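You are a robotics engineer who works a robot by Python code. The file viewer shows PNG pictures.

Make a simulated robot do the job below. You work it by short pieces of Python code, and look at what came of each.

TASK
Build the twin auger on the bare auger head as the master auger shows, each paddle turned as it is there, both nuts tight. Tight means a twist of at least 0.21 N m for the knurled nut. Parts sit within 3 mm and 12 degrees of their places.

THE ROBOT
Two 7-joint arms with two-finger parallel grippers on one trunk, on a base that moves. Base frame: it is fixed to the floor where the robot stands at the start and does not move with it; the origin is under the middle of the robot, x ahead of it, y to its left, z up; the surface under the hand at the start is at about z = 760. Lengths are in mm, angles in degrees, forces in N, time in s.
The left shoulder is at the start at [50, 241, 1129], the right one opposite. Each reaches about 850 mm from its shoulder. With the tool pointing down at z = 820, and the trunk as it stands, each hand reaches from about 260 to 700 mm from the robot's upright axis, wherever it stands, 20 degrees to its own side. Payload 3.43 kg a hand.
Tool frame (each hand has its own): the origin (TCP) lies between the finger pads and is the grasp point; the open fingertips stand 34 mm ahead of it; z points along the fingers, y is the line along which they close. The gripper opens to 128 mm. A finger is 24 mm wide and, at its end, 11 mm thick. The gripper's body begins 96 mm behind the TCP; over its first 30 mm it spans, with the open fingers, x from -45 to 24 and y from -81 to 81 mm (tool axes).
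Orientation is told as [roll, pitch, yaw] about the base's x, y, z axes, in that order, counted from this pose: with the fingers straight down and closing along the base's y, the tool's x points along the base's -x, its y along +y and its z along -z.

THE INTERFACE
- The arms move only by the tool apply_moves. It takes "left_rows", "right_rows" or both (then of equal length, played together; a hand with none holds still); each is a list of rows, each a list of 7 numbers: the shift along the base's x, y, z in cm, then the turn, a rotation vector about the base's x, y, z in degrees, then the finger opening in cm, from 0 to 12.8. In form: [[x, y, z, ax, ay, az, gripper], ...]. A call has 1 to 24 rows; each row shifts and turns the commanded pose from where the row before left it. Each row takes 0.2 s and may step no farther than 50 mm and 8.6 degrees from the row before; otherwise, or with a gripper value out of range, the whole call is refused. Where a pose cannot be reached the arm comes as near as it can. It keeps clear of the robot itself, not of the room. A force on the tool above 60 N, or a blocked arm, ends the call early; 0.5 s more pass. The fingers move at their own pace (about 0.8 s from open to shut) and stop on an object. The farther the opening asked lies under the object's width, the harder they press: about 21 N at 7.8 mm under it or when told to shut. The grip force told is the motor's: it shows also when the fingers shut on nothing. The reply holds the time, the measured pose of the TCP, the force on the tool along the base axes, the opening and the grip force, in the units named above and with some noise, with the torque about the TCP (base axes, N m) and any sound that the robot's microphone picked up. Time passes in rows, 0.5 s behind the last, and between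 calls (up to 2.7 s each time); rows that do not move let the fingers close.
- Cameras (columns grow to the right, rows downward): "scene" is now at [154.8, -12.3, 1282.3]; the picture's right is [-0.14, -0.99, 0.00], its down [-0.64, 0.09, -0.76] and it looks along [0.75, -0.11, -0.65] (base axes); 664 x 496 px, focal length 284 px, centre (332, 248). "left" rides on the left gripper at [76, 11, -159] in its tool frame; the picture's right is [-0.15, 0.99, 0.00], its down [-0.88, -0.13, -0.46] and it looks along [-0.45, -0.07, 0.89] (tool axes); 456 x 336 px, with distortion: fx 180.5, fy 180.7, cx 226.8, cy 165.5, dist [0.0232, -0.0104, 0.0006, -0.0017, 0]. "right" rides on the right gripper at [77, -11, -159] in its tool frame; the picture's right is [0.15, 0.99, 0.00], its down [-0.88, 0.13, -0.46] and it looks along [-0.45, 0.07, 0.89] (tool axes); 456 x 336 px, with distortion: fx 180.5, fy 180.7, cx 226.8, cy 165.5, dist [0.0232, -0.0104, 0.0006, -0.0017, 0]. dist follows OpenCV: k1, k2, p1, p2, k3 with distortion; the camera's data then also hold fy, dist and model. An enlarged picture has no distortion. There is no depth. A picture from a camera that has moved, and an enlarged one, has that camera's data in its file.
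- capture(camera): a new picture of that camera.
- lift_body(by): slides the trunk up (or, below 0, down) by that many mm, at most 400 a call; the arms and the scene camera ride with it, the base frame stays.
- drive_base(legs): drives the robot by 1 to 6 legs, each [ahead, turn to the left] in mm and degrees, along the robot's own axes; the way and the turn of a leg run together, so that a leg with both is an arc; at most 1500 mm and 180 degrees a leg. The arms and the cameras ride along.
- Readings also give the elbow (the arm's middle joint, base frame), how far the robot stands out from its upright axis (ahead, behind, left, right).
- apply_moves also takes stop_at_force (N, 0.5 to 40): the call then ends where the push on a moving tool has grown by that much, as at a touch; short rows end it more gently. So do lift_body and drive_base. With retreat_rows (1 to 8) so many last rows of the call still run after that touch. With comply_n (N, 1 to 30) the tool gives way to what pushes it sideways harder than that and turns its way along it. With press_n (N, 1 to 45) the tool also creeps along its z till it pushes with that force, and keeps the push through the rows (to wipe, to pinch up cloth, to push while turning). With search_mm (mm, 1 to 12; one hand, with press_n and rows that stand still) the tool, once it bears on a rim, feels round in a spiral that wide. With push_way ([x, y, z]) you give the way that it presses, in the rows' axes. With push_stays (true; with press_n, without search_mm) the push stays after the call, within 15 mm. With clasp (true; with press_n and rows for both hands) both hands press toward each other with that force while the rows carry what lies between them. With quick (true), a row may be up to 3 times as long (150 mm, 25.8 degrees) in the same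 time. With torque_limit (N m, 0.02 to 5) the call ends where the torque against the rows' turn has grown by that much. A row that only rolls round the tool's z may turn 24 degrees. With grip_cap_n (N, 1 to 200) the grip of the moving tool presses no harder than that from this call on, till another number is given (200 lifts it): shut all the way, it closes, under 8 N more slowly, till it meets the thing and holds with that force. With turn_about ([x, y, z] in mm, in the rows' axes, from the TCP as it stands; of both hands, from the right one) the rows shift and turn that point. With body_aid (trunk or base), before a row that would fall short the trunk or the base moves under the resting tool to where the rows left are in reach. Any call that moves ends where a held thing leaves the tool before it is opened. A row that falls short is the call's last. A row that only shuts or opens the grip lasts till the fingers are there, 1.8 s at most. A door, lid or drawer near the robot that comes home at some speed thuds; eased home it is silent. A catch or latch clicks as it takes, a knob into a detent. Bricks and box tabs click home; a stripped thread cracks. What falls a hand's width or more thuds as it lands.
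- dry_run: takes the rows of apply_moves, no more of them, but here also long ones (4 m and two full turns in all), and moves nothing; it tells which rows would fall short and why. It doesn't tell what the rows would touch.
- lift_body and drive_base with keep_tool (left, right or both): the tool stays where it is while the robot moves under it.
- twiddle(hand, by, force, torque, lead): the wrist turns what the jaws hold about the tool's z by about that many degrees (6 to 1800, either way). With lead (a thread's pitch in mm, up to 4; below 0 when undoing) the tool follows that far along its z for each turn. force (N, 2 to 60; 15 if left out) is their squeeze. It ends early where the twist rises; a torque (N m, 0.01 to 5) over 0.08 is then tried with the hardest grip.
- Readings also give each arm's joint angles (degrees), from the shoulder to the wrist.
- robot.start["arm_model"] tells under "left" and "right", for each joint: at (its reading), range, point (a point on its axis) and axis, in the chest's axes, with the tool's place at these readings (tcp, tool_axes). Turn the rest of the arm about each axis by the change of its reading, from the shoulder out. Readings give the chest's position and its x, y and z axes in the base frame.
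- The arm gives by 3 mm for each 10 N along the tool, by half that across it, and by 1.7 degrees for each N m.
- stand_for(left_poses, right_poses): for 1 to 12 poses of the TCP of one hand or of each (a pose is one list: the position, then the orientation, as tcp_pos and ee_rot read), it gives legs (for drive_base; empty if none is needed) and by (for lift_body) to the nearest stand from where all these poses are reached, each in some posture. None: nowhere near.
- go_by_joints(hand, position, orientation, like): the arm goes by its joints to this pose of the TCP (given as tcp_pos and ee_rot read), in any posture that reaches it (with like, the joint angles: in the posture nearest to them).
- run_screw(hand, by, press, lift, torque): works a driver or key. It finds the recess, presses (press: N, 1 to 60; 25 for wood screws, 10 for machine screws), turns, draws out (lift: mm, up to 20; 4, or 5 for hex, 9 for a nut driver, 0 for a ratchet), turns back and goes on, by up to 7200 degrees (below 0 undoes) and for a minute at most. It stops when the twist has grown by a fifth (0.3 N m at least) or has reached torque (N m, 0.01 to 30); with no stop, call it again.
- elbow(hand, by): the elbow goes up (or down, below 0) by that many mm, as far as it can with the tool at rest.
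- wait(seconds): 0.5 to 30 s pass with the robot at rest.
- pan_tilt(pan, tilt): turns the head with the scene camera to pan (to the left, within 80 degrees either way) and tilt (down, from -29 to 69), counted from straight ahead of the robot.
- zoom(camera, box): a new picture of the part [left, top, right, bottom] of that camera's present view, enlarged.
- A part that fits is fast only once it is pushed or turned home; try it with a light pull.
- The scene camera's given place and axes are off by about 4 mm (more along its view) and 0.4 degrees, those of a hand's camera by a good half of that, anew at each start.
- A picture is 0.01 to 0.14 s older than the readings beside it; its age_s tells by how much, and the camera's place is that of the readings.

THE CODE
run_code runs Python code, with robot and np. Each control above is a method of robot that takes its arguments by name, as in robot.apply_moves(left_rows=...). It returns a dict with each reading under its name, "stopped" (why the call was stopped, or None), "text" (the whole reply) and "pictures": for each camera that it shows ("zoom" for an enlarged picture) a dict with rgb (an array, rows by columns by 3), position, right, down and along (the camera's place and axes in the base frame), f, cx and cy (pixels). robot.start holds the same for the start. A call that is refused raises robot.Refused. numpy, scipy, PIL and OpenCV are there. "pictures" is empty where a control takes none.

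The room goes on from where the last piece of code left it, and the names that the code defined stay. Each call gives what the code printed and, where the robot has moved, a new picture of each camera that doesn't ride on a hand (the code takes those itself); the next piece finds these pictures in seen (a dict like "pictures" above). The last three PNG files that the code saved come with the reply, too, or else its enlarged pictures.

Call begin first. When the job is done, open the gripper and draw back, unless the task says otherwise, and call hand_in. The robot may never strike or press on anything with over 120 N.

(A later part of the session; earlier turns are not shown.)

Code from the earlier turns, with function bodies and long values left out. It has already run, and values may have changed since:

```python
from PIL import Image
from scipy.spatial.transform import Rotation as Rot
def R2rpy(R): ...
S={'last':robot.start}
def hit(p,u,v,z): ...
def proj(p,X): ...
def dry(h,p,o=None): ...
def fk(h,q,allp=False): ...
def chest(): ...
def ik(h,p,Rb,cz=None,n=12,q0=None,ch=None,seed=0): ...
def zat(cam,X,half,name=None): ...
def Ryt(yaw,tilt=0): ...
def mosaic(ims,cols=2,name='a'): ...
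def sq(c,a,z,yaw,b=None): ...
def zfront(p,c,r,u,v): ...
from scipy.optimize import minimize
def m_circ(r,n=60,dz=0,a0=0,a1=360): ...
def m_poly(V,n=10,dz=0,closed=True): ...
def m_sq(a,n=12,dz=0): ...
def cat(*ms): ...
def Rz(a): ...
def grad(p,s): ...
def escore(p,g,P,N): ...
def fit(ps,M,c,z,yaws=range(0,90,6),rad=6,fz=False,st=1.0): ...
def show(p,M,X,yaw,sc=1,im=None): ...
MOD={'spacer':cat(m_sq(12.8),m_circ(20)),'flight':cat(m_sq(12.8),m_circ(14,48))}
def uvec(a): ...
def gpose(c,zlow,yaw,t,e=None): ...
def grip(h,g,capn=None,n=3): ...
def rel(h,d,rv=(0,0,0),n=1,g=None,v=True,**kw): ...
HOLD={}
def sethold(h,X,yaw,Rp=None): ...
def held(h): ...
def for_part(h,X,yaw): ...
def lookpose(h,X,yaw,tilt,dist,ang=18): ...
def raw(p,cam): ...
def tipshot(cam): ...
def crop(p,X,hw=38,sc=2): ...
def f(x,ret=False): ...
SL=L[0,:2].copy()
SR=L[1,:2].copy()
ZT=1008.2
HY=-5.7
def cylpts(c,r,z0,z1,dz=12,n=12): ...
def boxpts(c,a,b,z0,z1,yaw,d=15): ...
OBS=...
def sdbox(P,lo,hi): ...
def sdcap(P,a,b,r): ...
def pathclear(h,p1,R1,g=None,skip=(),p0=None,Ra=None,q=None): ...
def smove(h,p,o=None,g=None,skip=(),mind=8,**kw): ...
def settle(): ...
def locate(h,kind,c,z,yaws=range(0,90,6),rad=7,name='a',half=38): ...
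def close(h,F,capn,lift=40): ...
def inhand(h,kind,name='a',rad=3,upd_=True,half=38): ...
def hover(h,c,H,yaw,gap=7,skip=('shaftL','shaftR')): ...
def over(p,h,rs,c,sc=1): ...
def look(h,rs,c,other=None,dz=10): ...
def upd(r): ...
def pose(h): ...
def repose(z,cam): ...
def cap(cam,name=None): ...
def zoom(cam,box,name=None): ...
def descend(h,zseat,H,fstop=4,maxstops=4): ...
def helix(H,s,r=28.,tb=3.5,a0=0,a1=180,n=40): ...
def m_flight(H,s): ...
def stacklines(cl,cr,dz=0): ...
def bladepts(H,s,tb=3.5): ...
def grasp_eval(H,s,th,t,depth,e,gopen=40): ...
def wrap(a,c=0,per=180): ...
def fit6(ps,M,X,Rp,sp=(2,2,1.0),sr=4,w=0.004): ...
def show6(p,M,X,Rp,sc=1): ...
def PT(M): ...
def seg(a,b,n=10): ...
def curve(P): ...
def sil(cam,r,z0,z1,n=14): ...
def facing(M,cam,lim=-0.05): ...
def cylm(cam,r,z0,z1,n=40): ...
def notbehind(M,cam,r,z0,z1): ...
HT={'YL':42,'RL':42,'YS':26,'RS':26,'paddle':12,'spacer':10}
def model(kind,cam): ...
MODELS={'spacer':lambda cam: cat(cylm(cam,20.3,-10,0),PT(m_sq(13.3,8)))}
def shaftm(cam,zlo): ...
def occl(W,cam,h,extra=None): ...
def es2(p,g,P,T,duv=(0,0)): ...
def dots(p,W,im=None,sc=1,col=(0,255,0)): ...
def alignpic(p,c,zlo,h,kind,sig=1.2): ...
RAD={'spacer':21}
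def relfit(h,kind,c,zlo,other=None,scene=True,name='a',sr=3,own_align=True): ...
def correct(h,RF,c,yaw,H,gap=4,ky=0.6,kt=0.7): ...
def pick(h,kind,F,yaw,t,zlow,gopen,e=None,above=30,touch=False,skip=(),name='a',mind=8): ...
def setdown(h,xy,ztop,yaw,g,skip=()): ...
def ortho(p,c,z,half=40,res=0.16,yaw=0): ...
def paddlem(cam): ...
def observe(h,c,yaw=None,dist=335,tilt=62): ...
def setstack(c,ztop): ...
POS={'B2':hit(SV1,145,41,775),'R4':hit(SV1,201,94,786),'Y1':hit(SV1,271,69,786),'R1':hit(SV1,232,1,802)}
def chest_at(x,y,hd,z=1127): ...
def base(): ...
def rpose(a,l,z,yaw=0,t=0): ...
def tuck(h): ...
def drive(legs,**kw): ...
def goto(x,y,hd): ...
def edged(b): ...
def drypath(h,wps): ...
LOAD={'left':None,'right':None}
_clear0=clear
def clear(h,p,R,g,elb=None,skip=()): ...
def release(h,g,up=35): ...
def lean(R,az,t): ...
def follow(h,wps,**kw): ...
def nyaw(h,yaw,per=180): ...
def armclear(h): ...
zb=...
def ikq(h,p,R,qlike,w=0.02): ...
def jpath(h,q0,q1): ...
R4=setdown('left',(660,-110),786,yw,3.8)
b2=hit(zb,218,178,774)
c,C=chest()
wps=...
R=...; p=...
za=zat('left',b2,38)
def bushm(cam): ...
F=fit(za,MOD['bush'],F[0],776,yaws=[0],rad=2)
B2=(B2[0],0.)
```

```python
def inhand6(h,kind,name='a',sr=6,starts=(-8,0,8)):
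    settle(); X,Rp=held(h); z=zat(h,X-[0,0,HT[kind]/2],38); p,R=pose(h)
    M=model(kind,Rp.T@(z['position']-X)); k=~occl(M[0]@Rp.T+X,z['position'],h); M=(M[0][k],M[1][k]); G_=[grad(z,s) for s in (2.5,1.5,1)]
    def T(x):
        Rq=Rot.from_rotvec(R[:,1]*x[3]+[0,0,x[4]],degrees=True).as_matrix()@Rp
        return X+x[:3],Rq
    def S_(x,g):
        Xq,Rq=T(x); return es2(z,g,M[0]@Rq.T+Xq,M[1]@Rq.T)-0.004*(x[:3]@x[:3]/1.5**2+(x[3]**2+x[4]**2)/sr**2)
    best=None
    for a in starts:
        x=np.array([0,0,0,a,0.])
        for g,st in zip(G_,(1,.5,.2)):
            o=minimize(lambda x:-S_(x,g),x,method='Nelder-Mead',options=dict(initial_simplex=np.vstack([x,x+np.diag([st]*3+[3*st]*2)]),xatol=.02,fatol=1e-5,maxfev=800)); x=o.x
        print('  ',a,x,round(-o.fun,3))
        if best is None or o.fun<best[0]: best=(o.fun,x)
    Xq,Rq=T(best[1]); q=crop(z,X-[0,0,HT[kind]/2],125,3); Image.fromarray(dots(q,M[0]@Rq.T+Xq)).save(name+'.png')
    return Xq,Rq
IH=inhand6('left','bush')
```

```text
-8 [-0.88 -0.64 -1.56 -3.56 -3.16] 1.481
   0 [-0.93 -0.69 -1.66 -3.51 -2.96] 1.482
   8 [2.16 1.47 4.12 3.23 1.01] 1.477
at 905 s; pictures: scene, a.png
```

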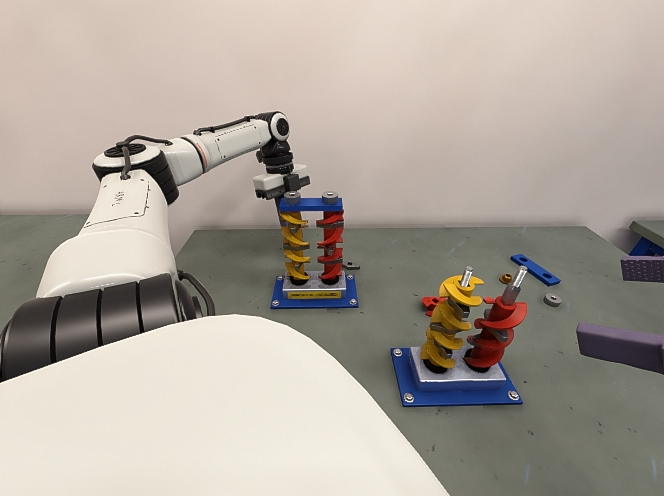

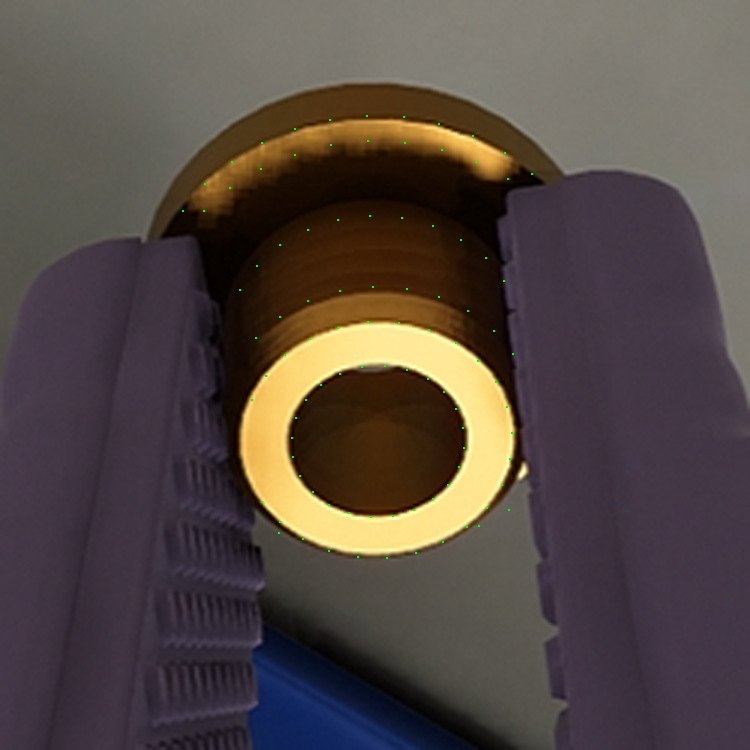

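```python
MOD['bush']=cat(m_circ(5.4,30),m_circ(8.4,36),m_circ(15,30,-13)); HT['bush']=17
def bushm(cam):
    ms=[cylm(cam,15,-17,-13,40),sil(cam,9.6,-13,-3,6),facing(PT(m_circ(9.6,30,-13)),cam)]
    if cam[2]>3: ms+=[PT(m_circ(5.4,24)),PT(m_circ(8.4,28))]
    if cam[2]<-20: ms+=[PT(m_circ(5.4,24,-17))]
    return notbehind(cat(*ms),cam,9.6,-17,-1.5)
MODELS['bush']=bushm
X,Rp=held('left'); sethold('left',X+[0,0,1],0.); inhand('left','bush',name=None); sethold('left',held('left')[0],0.)
IH=inhand6('left','bush',name='b',starts=(0,)); print(HOLD['left'][0])
Rv=pose('left')[1]; yw=45
pe_,Re_=for_part('left',[*SL,1052],yw)
wps=[([915,225,1020],lean(Rv,-20,10)),([870,110,1100],lean(Rz(25)@Rv,-20,22)),([700,-20,1100],lean(Rz(40)@Rv,-45,15)),(pe_,Re_)]
print(R2rpy(Re_),drypath('left',wps+[for_part('left',[*SL,997],yw)]))
```

```text
inhand shift (base) [0.59 0.38 0.  ] tool [ 0.68  0.09 -0.12] dyaw 2.7094557549018212 score 1.706
   0 [0.76 0.52 1.52 1.2  1.87] 1.715
[ 0.41 -0.64 25.05]
[ -0.1  -10.04 -95.01] every row is in reach
at 906 s; pictures: scene, b.png
```

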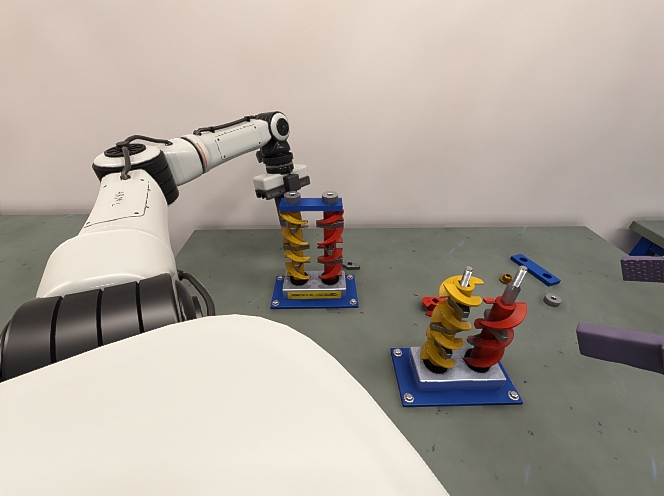

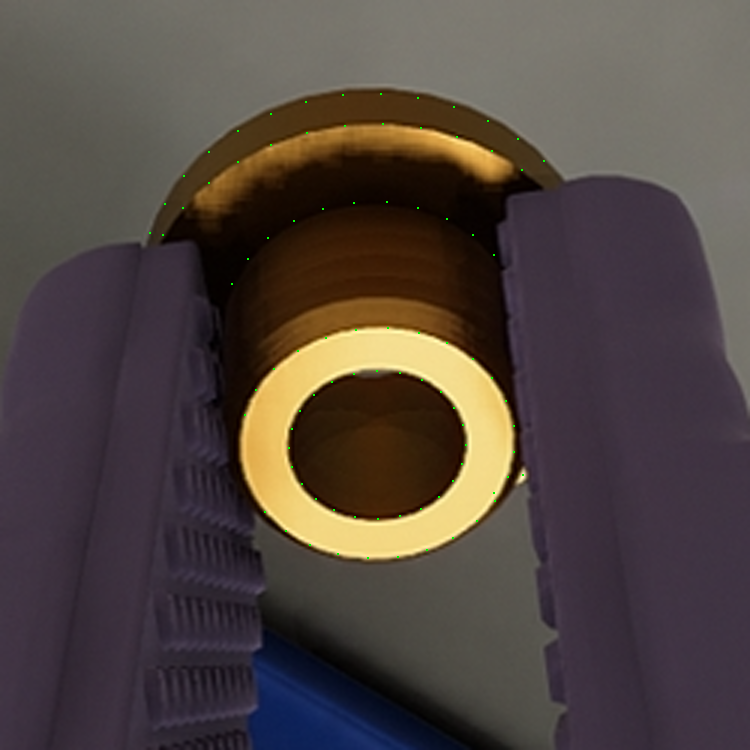

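```python
for p,R in wps:
    smove('left',p,R); armclear('left')
hover('left',SL,17,yw,gap=5)
upd(robot.pan_tilt(pan=25,tilt=30))
observe('right',SL,yaw=38,tilt=66,dist=325)
RF=relfit('left','bush',SL,984,'right',sr=1.5)
```

```text
left t 907.8 pos [913.5, 226.5, 1019.9] rot [8.3, -4.8, -141.2] F [-0.8, -0.9, 0.2] T [-0.01, 0.0, -0.02] gap 17.9 gf 12.5 stop None
   minclear ('master', (48, 'body')) q [-4.6, 101.5, 22.6, 52.2, 95.9, -104.7, -107.1]
   elbow [ 659.4  393.9 1143.1] forearm clear 163 upper 172
left t 909.2 pos [869.7, 108.8, 1100.4] rot [22.2, -7.3, -118.3] F [0.2, 0.3, 0.7] T [-0.04, 0.05, 0.02] gap 17.9 gf 12.1 stop None
   minclear ('master', (99, 'finger')) q [-2.4, 107.3, 26.7, 74.5, 96.7, -94.3, -60.0]
   elbow [ 649.7  395.1 1176. ] forearm clear 185 upper 194
left t 911.2 pos [699.1, -19.2, 1101.1] rot [12.8, -18.3, -103.0] F [0.8, -0.7, -0.7] T [-0.01, 0.03, 0.01] gap 17.9 gf 12.4 stop None
   minclear ('master', (71, 'tip')) q [-12.9, 120.9, 33.2, 93.5, 114.8, -82.8, -14.7]
   elbow [ 633.9  349.1 1237.2] forearm clear 213 upper 213
left t 912.9 pos [509.5, -35.3, 1075.6] rot [-0.4, -9.8, -95.1] F [1.1, 1.4, -1.0] T [0.0, 0.03, 0.02] gap 17.9 gf 12.7 stop None
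   minclear ('shaftL', (28, 'load')) q [-20.0, 135.7, 43.6, 106.7, 132.6, -80.6, 14.0]
   elbow [ 598.1  292.6 1290.6] forearm clear 261 upper 240
left t 913.3 pos [508.0, -37.0, 1072.9] rot [0.2, -10.4, -95.4] F [0.8, 0.0, -0.8] T [-0.03, 0.01, -0.01] gap 17.9 gf 12.4 stop None
   minclear ('shaftL', (24, 'load')) q [-20.0, 135.8, 43.6, 107.1, 132.1, -79.9, 14.3]
held [ 506.04  -38.62 1029.56] err [-0.88  1.72] [ 0.09 -0.01 45.07]
right t 917.7 pos [384.4, -122.4, 1057.5] rot [-0.2, -66.1, 38.2] F [0.2, -0.3, 0.6] T [0.05, -0.01, -0.02] gap 127.7 gf 0.1 stop None
   minclear ('shaftR', (68, 'tip')) q [72.3, 19.2, -50.2, 88.1, 114.4, -71.8, -41.6]
   left shift None 0 88
   right shift (np.float64(0.45), np.float64(0.9)) 44 98
   scene shift (np.float64(0.45), np.float64(3.0)) 18 47
  dx [ 0.12  0.45  0.94 -0.04 -0.62 -0.05] score 0.981 | top err [-0.73  2.  ] bottom err [-0.57  2.01] gap 4.9 rpy [-0.35 -0.43 45.02]
at 918 s; pictures: scene, a.png
```

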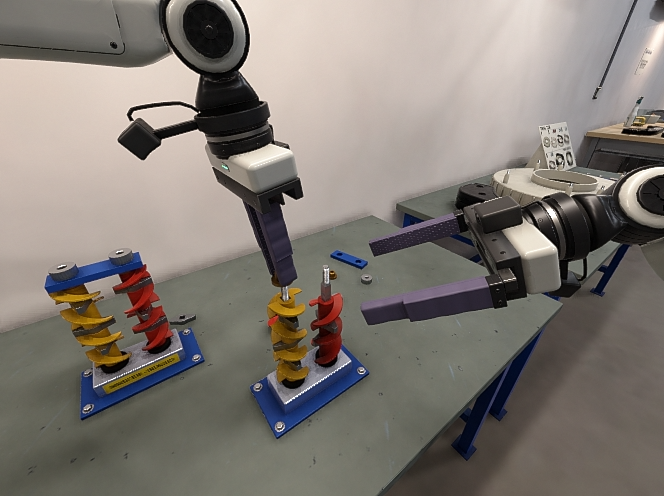

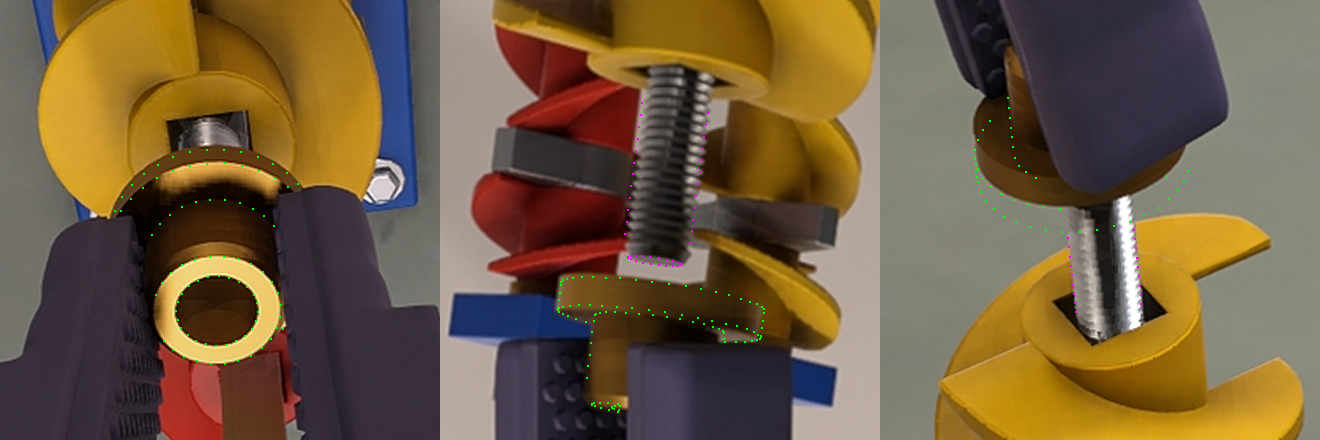

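```python
def alignpic(p,c,zlo,h,kind,sig=1.2):
    Rs=Rz(HY); o=np.r_[c,0]; M=shaftm(Rs.T@(p['position']-o),zlo); W=M[0]@Rs.T+o; T=M[1]@Rs.T
    X,Rp=held(h); rr=RAD.get(kind,28)
    def ex(Q): Ql=(Q-X)@Rp; return (np.hypot(Ql[:,0],Ql[:,1])<rr)&(Ql[:,2]<0)&(Ql[:,2]>-HT[kind])
    k=~occl(W,p['position'],h,ex); uv=proj(p,W); k&=(uv[:,0]>8)&(uv[:,1]>8)&(uv[:,0]<p['rgb'].shape[1]-8)&(uv[:,1]<p['rgb'].shape[0]-8); W=W[k];T=T[k]
    if len(W)<12: return p,W,None
    s=p['f']/np.linalg.norm(p['position']-np.r_[c,ZT]); g=grad(p,1.3)
    nh=(np.abs(T[:,2])<.5).sum(); bs=np.arange(-3,3.01,.3) if nh>=8 else [0.5 if p['rgb'].shape[1]>600 else 0]
    sc=[(es2(p,g,W,T,np.array([a,b])*s)-0.015*(a*a+b*b)/sig**2,a,b) for a in np.arange(-3,3.01,.1) for b in bs]
    _,a,b=max(sc); q=dict(p); q['cx']=p['cx']+a*s; q['cy']=p['cy']+b*s
    return q,W,(round(float(a),2),round(float(b),2))
rel('left',[0.6,-1.9,-1.5],v=False)
RF=relfit('left','bush',SL,984,'right',sr=1.0)
```

```text
left shift None 2 88
   right shift (0.3, 0.6) 39 97
   scene shift (0.2, 0.5) 19 47
  dx [ 0.14  0.87  1.51  0.24 -0.38  1.06] score 1.165 | top err [-0.17 -0.62] bottom err [-0.07 -0.52] gap 4.0 rpy [-0.02 -0.48 46.13]
at 919 s; pictures: scene, a.png
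```

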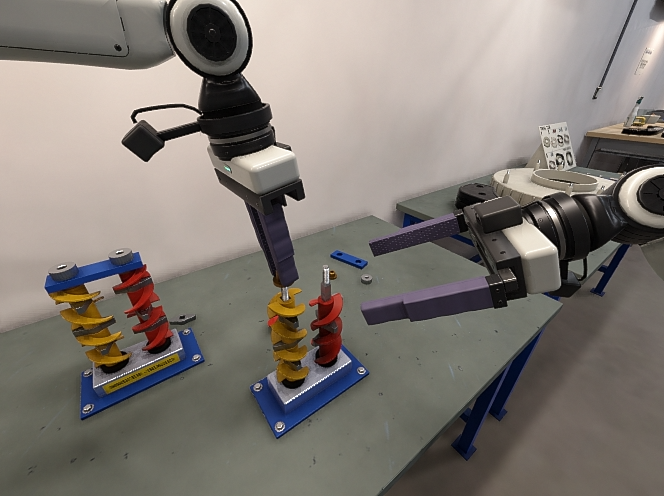

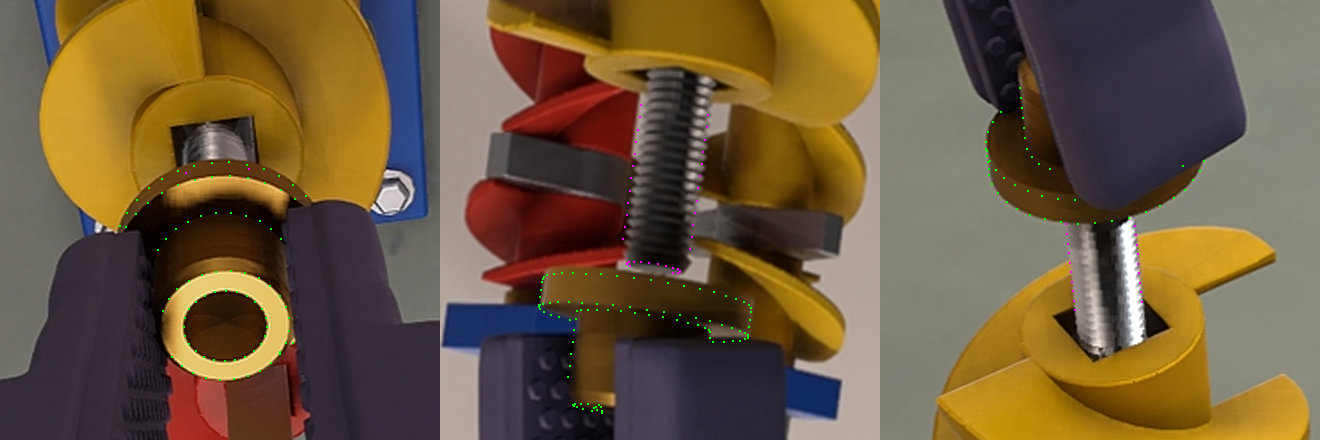

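```python
X2,R2m=RF; sethold('left',X2,None,held('left')[1])
rel('left',[0.05,0.45,0],v=False)
r=rel('left',[0,0,-12],n=10,stop_at_force=3); X,_=held('left'); print(X,X[2]-17)
if not r['stopped']:
    r=rel('left',[0,0,-(X[2]-17-978)],n=12,stop_at_force=4); X,_=held('left'); print(X,X[2]-17)
settle(); mosaic([zat('right',[*SL,1000],38),zat('left',[*SL,1000],38)])
```

```text
left t 922.0 pos [508.9, -35.7, 1041.5] rot [-0.1, -9.9, -95.0] F [0.3, 0.2, -0.7] T [0.0, 0.01, -0.04] gap 17.9 gf 12.5 stop None
[ 507.63  -40.1  1018.28] 1001.2838822126738
left t 924.9 pos [508.7, -37.7, 1023.4] rot [-0.1, -9.9, -95.0] F [0.6, 0.6, 0.1] T [0.01, -0.04, -0.01] gap 17.9 gf 12.5 stop stopped in row 12 (left hand): the force on the tool changed by as much as was asked; the commanded pose now lies on the row's line, as far along as the tool got
[506.74 -40.6  999.87] 982.8684624176337
at 925 s; pictures: scene, a.png
```

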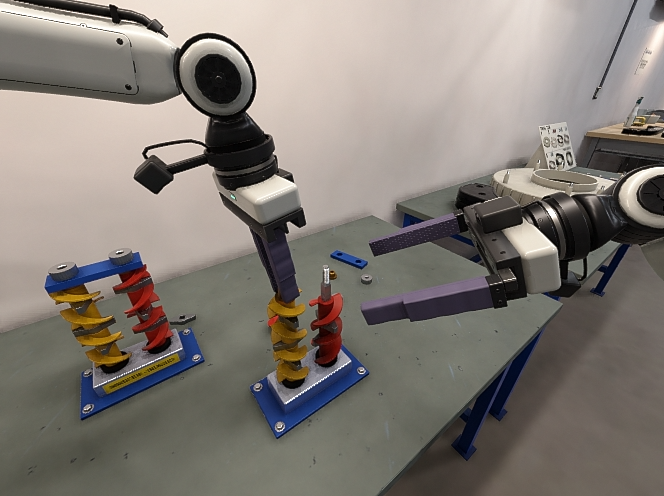

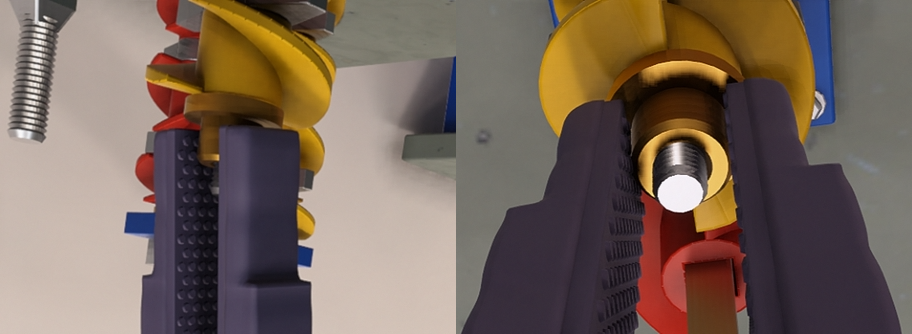

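```python
release('left',3.4)
p,R=pose('left'); smove('left',p+[0,0,30],R,mind=3)
r=upd(robot.lift_body(by=55)); print(r['chest position'])
p,R=rpose(470,230,1130,-20,20); smove('left',p,R,g=12.8); tuck('right')
c,C=chest_at(105,-30,50)
for t in (0,8):
    p,R=gpose(POS['P3'],762,20,t); s=ik('right',p,R,n=6,ch=(c,C)); print(t,s[:2],[clear('right',p,R,40,x[2])['master'] for x in s[:2]])
print(edged(np.array([105,-30.])))
```

```text
left t 926.8 pos [508.7, -37.7, 1023.4] rot [-0.1, -9.9, -95.0] F [0.4, -0.5, 0.3] T [0.01, 0.0, 0.04] gap 33.9 gf 0.2 stop None
left t 928.6 pos [509.1, -36.2, 1056.8] rot [-0.1, -9.9, -95.0] F [0.7, -0.7, 0.7] T [0.01, 0.0, -0.02] gap 33.9 gf 0.1 stop None
left t 929.3 pos [508.9, -37.3, 1086.5] rot [-0.1, -9.9, -95.0] F [-0.2, -0.2, -0.5] T [-0.02, 0.03, 0.0] gap 33.9 gf 0.1 stop None
   minclear ('shaftL', (17, 'tip')) q [-20.3, 136.0, 45.4, 104.8, 132.9, -82.6, 14.2]
[130.1, 246.0, 1134.8]
left t 931.6 pos [522.7, -92.8, 1130.1] rot [-0.1, -20.0, -86.6] F [0.0, 0.2, 0.5] T [-0.01, 0.01, -0.01] gap 127.5 gf 0.0 stop None
   minclear ('shaftR', (93, 'tip')) q [-23.4, 137.4, 43.7, 104.3, 126.1, -69.8, 22.8]
right t 935.0 pos [100.1, -276.9, 1120.5] rot [0.2, -19.9, -46.6] F [0.2, 0.7, -0.2] T [0.01, 0.02, 0.0] gap 127.7 gf 0.0 stop None
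   minclear ('shaftR', (101, 'tip')) q [101.9, 51.8, -64.8, 105.1, 95.5, -104.8, 34.9]
0 [(22.9, array([  79.,   57.,  -90.,   58.,  -90.,   79., -149.]), array([ 630., -166., 1090.])), (22.8, array([  85.,   56., -101.,   58.,  -84.,   75., -149.]), array([ 631., -163., 1105.]))] [(9, 'rail'), (9, 'rail')]
8 [(30.2, array([  77.,   62.,  -88.,   69.,  -97.,   72., -142.]), array([ 627., -195., 1091.])), (28.5, array([  62.,   60.,  -65.,   69., -108.,   80., -143.]), array([ 620., -196., 1056.]))] [(-1, 'rail'), (-1, 'rail')]
209.38258861400283
at 935 s; pictures: scene
```

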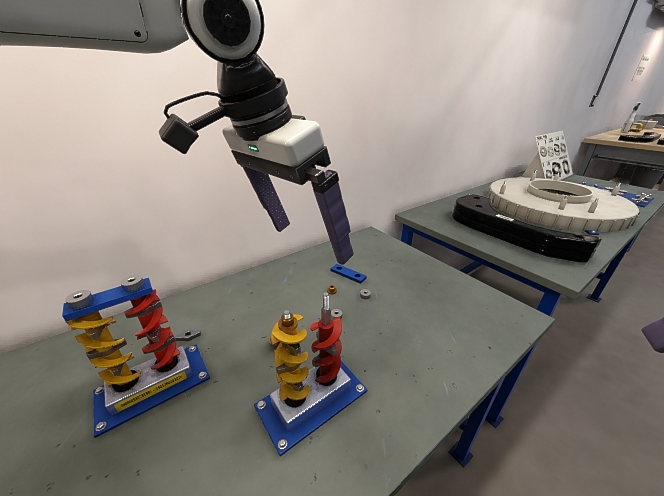

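```python
r=goto(88,-110,50); print(edged(base()[0]))
upd(robot.pan_tilt(pan=-35,tilt=38));
print(pose('right')[0],pose('left')[0],S['last']['left_joint angles'],S['last']['right_joint angles'])
z=zat('scene',POS['P3'],60,'a')
```

```text
[129.3, 245.1, -96.3] None [130.1, 247.1, 1134.2] []
[89.2, -106.1, -96.0] None [91.5, -107.1, 1134.5] []
edge distance 217.54623366389922
[91.5, -111.8, 50.7] None [91.4, -106.9, 1134.5] []
214.69148327944964
[ 570.41  103.38 1120.74] [ 215.86  396.6  1130.3 ] [-23.3, 137.4, 43.8, 104.2, 126.2, -69.9, 22.8] [101.8, 51.8, -64.7, 105.3, 95.2, -104.9, 35.4]
at 948 s; pictures: scene, a.png
```

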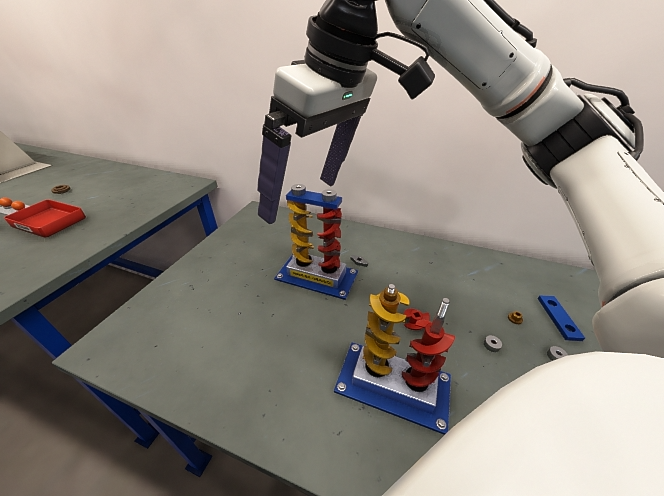

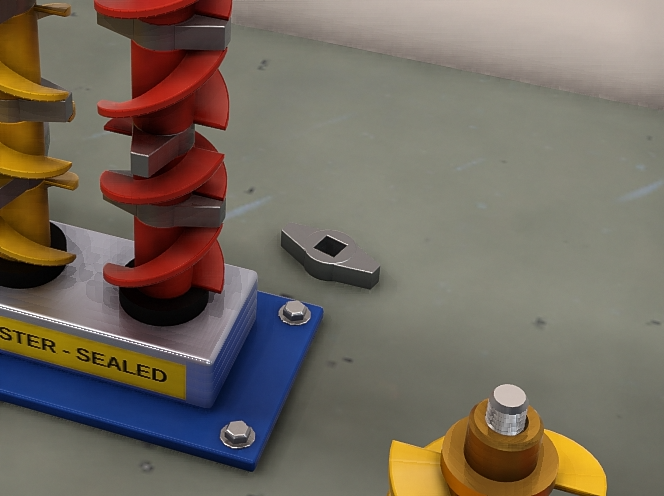

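```python
def armclear(h):
    p,R=pose(h); e=np.array(S['last'][h+'_elbow']); P=np.vstack([OBS['master'],OBS['shaftL'],OBS['shaftR']]); c,C=chest(); sh=c+C@np.array([50,241 if h=='left' else -241,0])
    print('   elbow',e,'forearm clear %.0f upper %.0f'%(sdcap(P,p-236*R[:,2],e,58).min(),sdcap(P,sh,e,70).min()))
F=fit(z,MOD['paddle'],POS['P3'],772,yaws=range(0,180,6),rad=4); print(F)
wps=[([720,0,1090],Ryt(65,20)),([810,10,1040],Ryt(65,20)),([828,35,890],Ryt(F[1],20))]
print(drypath('right',wps))
for p,R in wps:
    smove('right',p,R,g=4.4); armclear('right')
F,za=locate('right','paddle',F[0],772,yaws=[F[1]-5,F[1],F[1]+5],rad=5); P3=F
p,R=gpose(F[0],760.5,F[1],20,6); print(clear('right',p,R,42),dry('right',p,R))
```

```text
(array([831.02,  51.21, 772.  ]), np.float64(66.62265386758635), np.float64(1.05))
every row is in reach
right t 949.6 pos [718.4, -1.3, 1090.4] rot [0.1, -19.9, 64.8] F [0.4, -0.1, 0.6] T [-0.02, -0.01, -0.03] gap 73.6 gf 0.1 stop None
   minclear ('master', (82, 'tip')) q [94.4, 70.7, -61.8, 94.7, 90.9, -102.5, 9.8]
   elbow [ 605.3 -316.3 1156.6] forearm clear 203 upper 137
right t 951.4 pos [809.7, 9.9, 1038.6] rot [-0.1, -20.0, 65.1] F [0.7, -0.7, 0.0] T [-0.02, -0.01, 0.04] gap 44.1 gf 0.0 stop None
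   minclear ('master', (42, 'tip')) q [91.2, 65.4, -67.0, 74.4, 85.9, -93.4, -6.4]
   elbow [ 611.9 -288.2 1145.7] forearm clear 185 upper 123
right t 952.9 pos [829.0, 34.2, 890.4] rot [0.3, -20.1, 66.3] F [-0.1, 0.0, -0.7] T [0.02, 0.01, 0.02] gap 44.1 gf 0.1 stop None
   minclear ('master', (26, 'body')) q [75.7, 63.6, -72.1, 70.6, 86.3, -72.9, -10.6]
   elbow [ 611.2 -277.3 1102. ] forearm clear 116 upper 103
fit (array([832.61,  50.39, 772.  ]), np.float64(67.18991263904958), np.float64(1.191))
{'master': (8, 'tip'), 'shaftL': (200, 'rail'), 'shaftR': (222, 'cam'), 'head': (193, 'rail')} every row is in reach
at 953 s; pictures: scene, a.png
```

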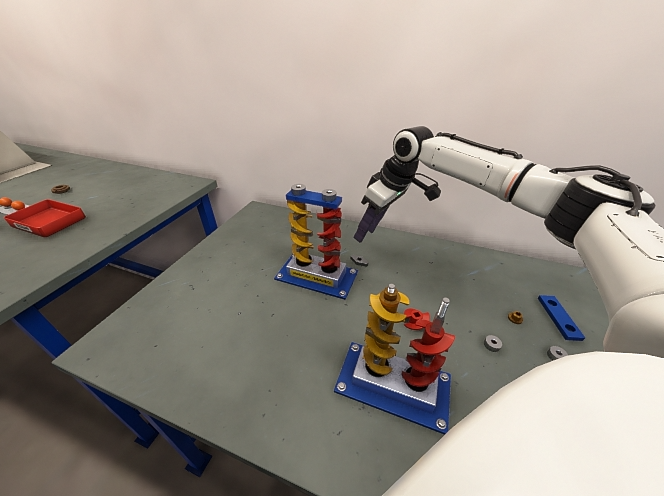

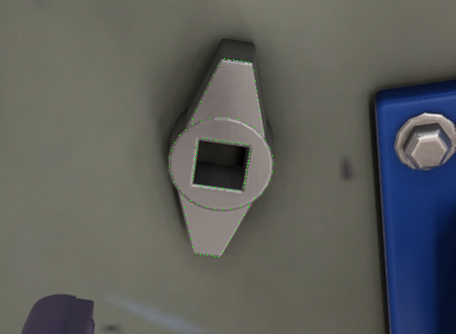

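```python
P3=pick('right','paddle',P3,P3[1],20,760.8,3.8,e=6,touch=True); armclear('right')
close('right',P3,14,lift=50); LOAD['right']=(28,12)
inhand('right','paddle',name='b')
p,R=pose('right')
wps=[(p+[0,-45,90],R),([770,-70,1110],R)]
for p,R in wps:
    smove('right',p,R); armclear('right')
print(S['last']['right_joint angles'])
c,C=chest_at(91,-107,18,1134)
for nm,p,R in [('SRh',*for_part('right',[*SR,1045],HY+90)),('SR',*for_part('right',[*SR,955],HY+90)),('nutSR',[*SR,1060],Ryt(20)),('nutSL',[*SL,1060],Ryt(20)),('br',[758,-431,795],Ryt(10)),('B1',[732,-335,800],Ryt(10))]:
    print(nm,ik('right',p,R,n=6,ch=(c,C))[:1])
```

```text
right t 954.3 pos [829.5, 45.8, 838.0] rot [-0.3, -19.8, 67.7] F [-0.1, 0.7, -0.5] T [-0.02, 0.03, 0.03] gap 37.9 gf 0.1 stop None
   minclear ('master', (20, 'rail')) q [70.6, 60.2, -72.7, 66.6, 85.2, -67.0, -12.9]
  refit [ 0.15 -0.32  0.  ] -0.07809532612463954 1.033
right t 958.4 pos [830.6, 44.9, 796.9] rot [0.3, -20.0, 66.8] F [-0.9, -0.2, -0.6] T [-0.03, 0.0, -0.01] gap 37.9 gf 0.0 stop None
  zlow 760.9
   elbow [ 609.2 -259.5 1066.1] forearm clear 69 upper 81
right t 960.6 pos [829.4, 45.6, 796.1] rot [0.2, -19.7, 66.9] F [-0.5, 0.1, 0.8] T [-0.01, 0.0, -0.01] gap 25.6 gf 12.1 stop None
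right t 962.6 pos [829.9, 44.8, 847.3] rot [0.1, -19.7, 66.9] F [0.0, -0.3, -1.1] T [-0.04, -0.01, 0.01] gap 25.6 gf 12.2 stop None
inhand shift (base) [-0.4   0.58  0.  ] tool [-0.35  0.59  0.13] dyaw 0.10991343273566656 score 0.89
right t 964.1 pos [828.1, -0.7, 937.5] rot [0.2, -19.7, 66.9] F [-0.7, -0.4, 0.1] T [-0.02, 0.02, -0.01] gap 25.6 gf 12.3 stop None
   minclear ('master', (19, 'rail')) q [78.7, 68.3, -68.7, 73.4, 87.4, -80.0, -12.9]
   elbow [ 609.7 -304.7 1115.6] forearm clear 172 upper 119
right t 965.8 pos [769.3, -69.7, 1110.2] rot [0.2, -19.7, 66.9] F [0.1, 0.3, -0.4] T [-0.01, 0.01, -0.03] gap 25.6 gf 12.6 stop None
   minclear ('master', (73, 'rail')) q [94.9, 75.3, -58.1, 84.2, 90.3, -107.1, -6.8]
   elbow [ 598.4 -340.2 1154.7] forearm clear 224 upper 146
[94.9, 75.3, -58.1, 84.2, 90.3, -107.1, -6.8]
SRh [(25.0, array([112.,  53., -83., 119., 113., -84.,   4.]), array([ 465., -485., 1211.]))]
SR [(18.1, array([ 96.,  55., -82., 126.,  98., -79.,   6.]), array([ 471., -493., 1155.]))]
nutSR [(23.0, array([ 123.,   36.,  -99.,  108.,  -61.,   92., -112.]), array([ 474., -411., 1276.]))]
nutSL [(24.9, array([ 122.,   23., -100.,   96.,  -61.,   90., -111.]), array([ 484., -340., 1286.]))]
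br [(28.9, array([ 90.,   6., 115.,  52.,  74.,  70., 133.]), array([ 520., -274., 1126.]))]
B1 [(15.7, array([  80.,   53.,  -92.,   68.,  -92.,   78., -156.]), array([ 477., -481., 1098.]))]
at 966 s; pictures: scene, b.png
```

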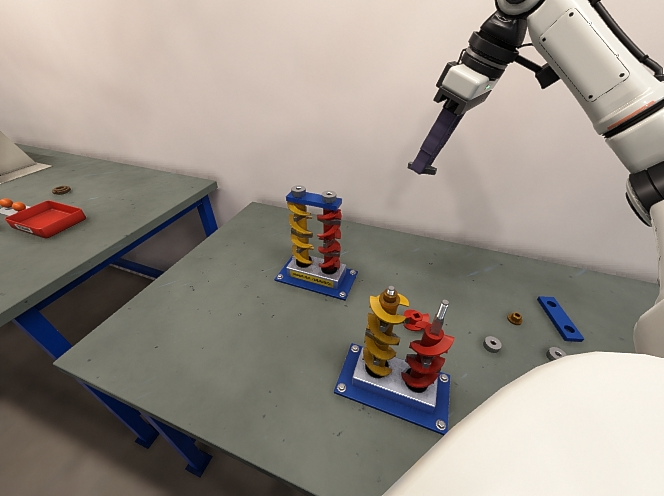

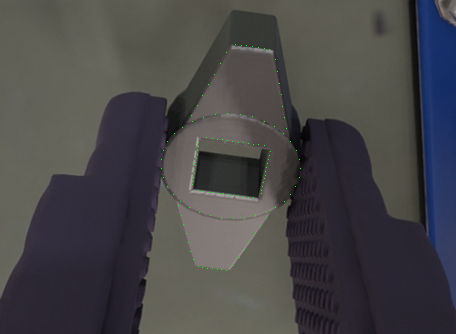

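```python
drive([[0,-32.5]]); upd(robot.pan_tilt(pan=-12,tilt=38))
p,R=for_part('right',[570,-190,1075],HY+90); smove('right',p,R)
hover('right',SR,12,HY+90); print(S['last']['right_joint angles'])
for yaw in (-75,-60,-45):
    p,R=lookpose('left',[*SR,ZT+10],yaw,62,335); print(yaw,p,dry('left',p,R)[:200])
```

```text
[91.8, -107.2, 18.4] None [91.7, -108.3, 1137.2] []
right t 971.2 pos [567.6, -195.1, 1099.6] rot [0.2, -19.7, 84.2] F [-0.3, -0.8, -0.1] T [-0.03, 0.04, 0.03] gap 25.6 gf 12.6 stop None
   minclear ('shaftR', (88, 'load')) q [91.5, 57.4, -56.5, 107.1, 106.9, -103.4, -10.7]
right t 972.4 pos [501.8, -118.1, 1067.9] rot [0.6, -19.5, 83.5] F [-0.2, 0.6, 0.2] T [-0.01, 0.02, -0.02] gap 25.6 gf 12.3 stop None
   minclear ('shaftR', (25, 'load')) q [90.3, 48.4, -59.1, 119.5, 103.9, -97.4, 9.0]
held [ 500.03 -112.15 1027.5 ] err [ 0.21 -0.35] [-0.19  0.13 84.46]
[89.3, 49.7, -60.9, 121.6, 102.5, -95.0, 8.3]
-75 [ 449.38   33.95 1068.83] every row is in reach
-60 [ 413.37   15.93 1068.83] every row is in reach
-45 [ 383.26  -10.8  1068.83] left hand would fall short: row 7, 8, 9 (row 7: joint 4 at its end (1 is at the shoulder); short by 22.0 mm and 4.0 degrees; the last pose is in reach with the trunk moved by -150.0 mm; with body_aid
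at 974 s; pictures: scene
```

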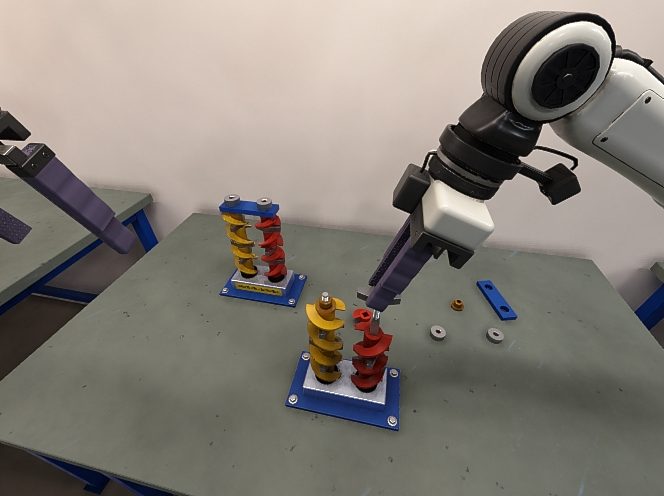

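```python
observe('left',SR,yaw=-68)
yw=HY+90
RF=relfit('right','paddle',SR,948,'left',sr=1.5)
p,R=for_part('right',[*SR,955.5],yw); print(_clear0('right',p,R,40),dry('right',p,R))
```

```text
left t 977.2 pos [433.0, 27.5, 1069.9] rot [-0.4, -62.2, -67.5] F [0.8, 0.2, -0.7] T [0.0, -0.02, 0.02] gap 127.5 gf 0.2 stop None
   minclear ('shaftL', (70, 'tip')) q [-62.3, 121.9, 67.6, 127.6, 142.9, -28.0, -46.7]
   right shift (-0.5, -0.0) 43 141
   left shift (-0.3, -0.9) 90 95
   scene shift (0.0, 0.6) 54 42
  dx [-0.47  0.57 -0.21 -0.28 -1.86 -0.24] score 1.110 | top err [-0.18  0.48] bottom err [0.25 0.39] gap 7.2 rpy [-2.09  0.21 84.2 ]
{'master': (264, 'finger'), 'shaftL': (30, 'tip'), 'shaftR': (1, 'tip'), 'head': (144, 'tip')} every row is in reach
at 978 s; pictures: scene, a.png
```

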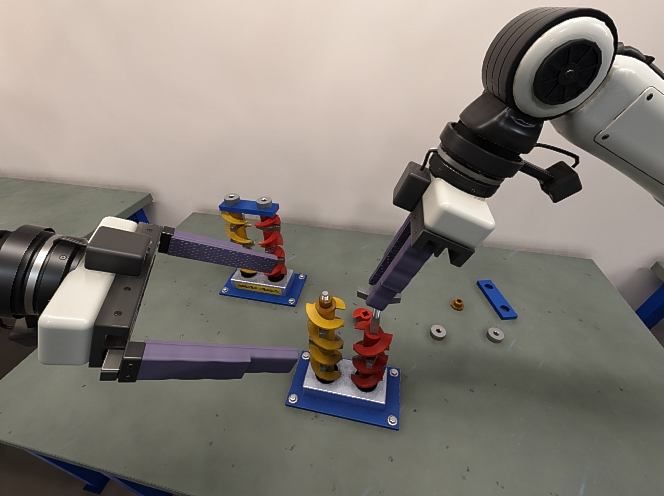

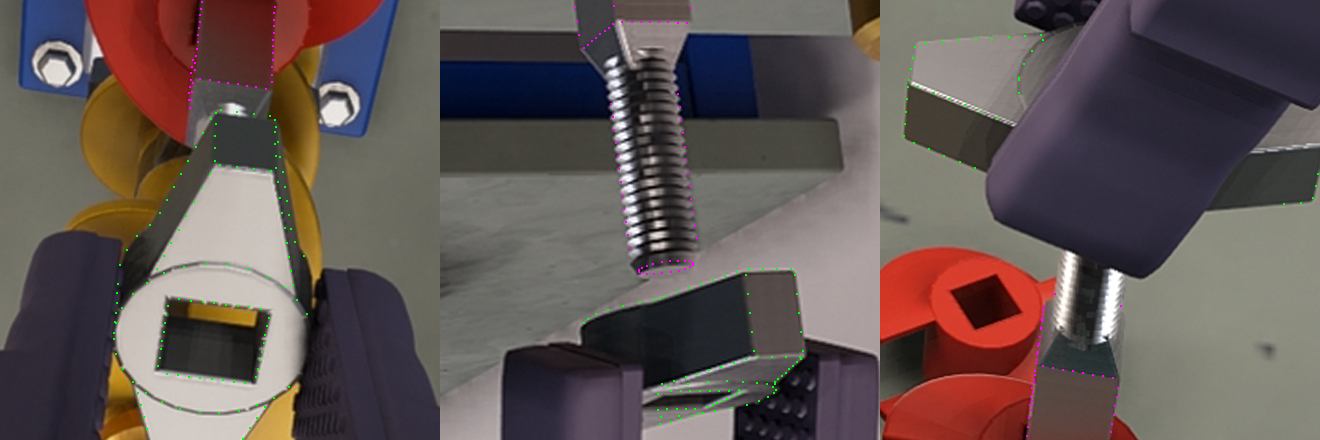

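```python
rel('right',[0,-0.4,-2],v=False)
ok=descend('right',955.5,12); print(ok)
if ok:
    release('right',4.0)
    p,R=pose('right'); smove('right',p+[0,-10,65],R,mind=3); setstack(SR,956)
    smove('right',[640,-130,1050],Ryt(83,5))
    smove('right',[660,-112,880],Ryt(83,0)); armclear('right')
    F,za=locate('right','RS',R4[0],786,yaws=range(0,180,6),rad=3,name=None); R4=F
    R4=pick('right','RS',R4,wrap(R4[1]-217,80),0,786-8,3.8); armclear('right')
    close('right',R4,14,lift=70); LOAD['right']=(29,26)
    inhand('right','RS',name='b')
    p,R=pose('right'); smove('right',p+[-20,-10,205],R)
    yw=nyaw('right',HY+90); hover('right',SR,26,yw); print(S['last']['right_joint angles'])
    RF=relfit('right','RS',SR,959,'left')
```

```text
top 1001.1 bottom 989.1 [ 499.62 -112.35] F [-0.5, 0.4, -0.4] 
  top 978.2 bottom 966.2 [ 499.51 -113.23] F [0.0, -0.3, -1.5] 
  top 963.6 bottom 951.6 [ 499.52 -112.3 ] F [-0.5, 0.3, -1.2] 
  top 955.4 bottom 943.4 [ 498.98 -112.2 ] F [-0.1, 0.0, 0.2] STOP
True
right t 988.1 pos [499.8, -119.9, 980.6] rot [0.1, -19.7, 84.2] F [-0.5, -0.3, 0.2] T [0.01, 0.03, 0.0] gap 39.4 gf 0.1 stop None
right t 990.0 pos [499.3, -119.2, 1016.0] rot [0.1, -19.7, 84.2] F [-0.6, 0.7, -0.1] T [0.0, 0.0, 0.01] gap 39.4 gf 0.0 stop None
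right t 990.8 pos [499.7, -130.1, 1080.4] rot [0.1, -19.7, 84.2] F [0.5, -0.1, -0.2] T [0.01, 0.01, -0.01] gap 39.4 gf 0.1 stop None
   minclear ('shaftR', (11, 'tip')) q [91.6, 49.6, -57.2, 119.4, 106.2, -99.2, 8.1]
right t 992.3 pos [639.0, -130.5, 1050.5] rot [-0.2, -5.1, 83.3] F [0.9, -0.4, -0.5] T [0.0, 0.01, 0.0] gap 39.4 gf 0.1 stop None
   minclear ('shaftR', (30, 'tip')) q [99.0, 36.9, -76.2, 84.3, 96.9, -104.8, -15.4]
right t 993.8 pos [659.6, -113.3, 878.9] rot [0.2, 0.0, 83.2] F [-0.3, -0.1, -0.4] T [-0.02, -0.01, -0.02] gap 39.4 gf 0.2 stop None
   minclear ('shaftR', (52, 'rail')) q [84.8, 32.1, -85.9, 79.7, 85.7, -90.6, -17.6]
   elbow [ 519.5 -374.9 1113.5] forearm clear 113 upper 201
fit (array([ 660.59, -110.5 ,  786.  ]), np.float64(119.63779304380893), np.float64(1.071))
right t 995.0 pos [659.5, -109.9, 849.6] rot [0.3, 0.3, 82.6] F [-0.2, -1.1, -0.6] T [0.02, -0.01, -0.01] gap 42.7 gf 0.0 stop None
   minclear ('shaftR', (49, 'rail')) q [82.0, 31.3, -86.7, 78.8, 83.5, -88.1, -16.9]
  refit [-0.91 -0.1   0.  ] 0.10217540547273529 0.914
right t 999.1 pos [661.0, -111.0, 812.6] rot [-0.2, -0.5, 82.8] F [-0.6, -0.4, -0.8] T [-0.05, 0.0, 0.01] gap 37.3 gf 0.0 stop None
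  zlow 778.2
   elbow [ 518.1 -373.  1083.5] forearm clear 84 upper 191
right t 1001.1 pos [661.1, -111.1, 812.4] rot [-0.2, -0.5, 82.8] F [0.5, -0.6, 0.3] T [0.0, 0.01, -0.01] gap 25.8 gf 11.8 stop None
right t 1003.7 pos [660.1, -111.7, 884.1] rot [-0.2, -0.5, 82.8] F [0.4, -0.6, -0.2] T [0.01, 0.02, -0.02] gap 25.8 gf 11.9 stop None
inhand shift (base) [-0.8   0.13  0.  ] tool [-0.03  0.81 -0.  ] dyaw -0.005644395394270418 score 0.968
right t 1005.8 pos [640.7, -120.2, 1087.8] rot [-0.1, -0.5, 82.8] F [-0.1, -0.1, 0.3] T [0.04, 0.01, 0.0] gap 25.8 gf 12.1 stop None
   minclear ('shaftR', (54, 'rail')) q [109.6, 30.7, -86.2, 75.9, 103.4, -106.8, -17.0]
right t 1007.5 pos [499.6, -115.0, 1086.1] rot [-0.2, 0.2, 47.5] F [-0.6, 0.9, 0.1] T [0.02, 0.03, 0.01] gap 25.8 gf 12.3 stop None
   minclear ('shaftR', (25, 'load')) q [119.4, 35.9, -90.6, 105.8, 117.7, -99.5, 42.7]
held [ 499.73 -110.33 1042.13] err [-0.09  1.47] [-0.05 -0.2  84.01]
[119.1, 36.4, -92.6, 108.0, 116.4, -96.4, 43.7]
   right shift None 0 179
   left shift (0.1, -0.9) 93 145
   scene shift (0.1, 0.6) 53 139
  dx [ 0.05  0.11 -0.72 -1.66  0.89 -0.48] score 0.735 | top err [-0.    1.58] bottom err [-0.38  0.92] gap 7.3 rpy [ 0.65  1.54 83.53]
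at 1010 s; pictures: scene, b.png, a.png
```

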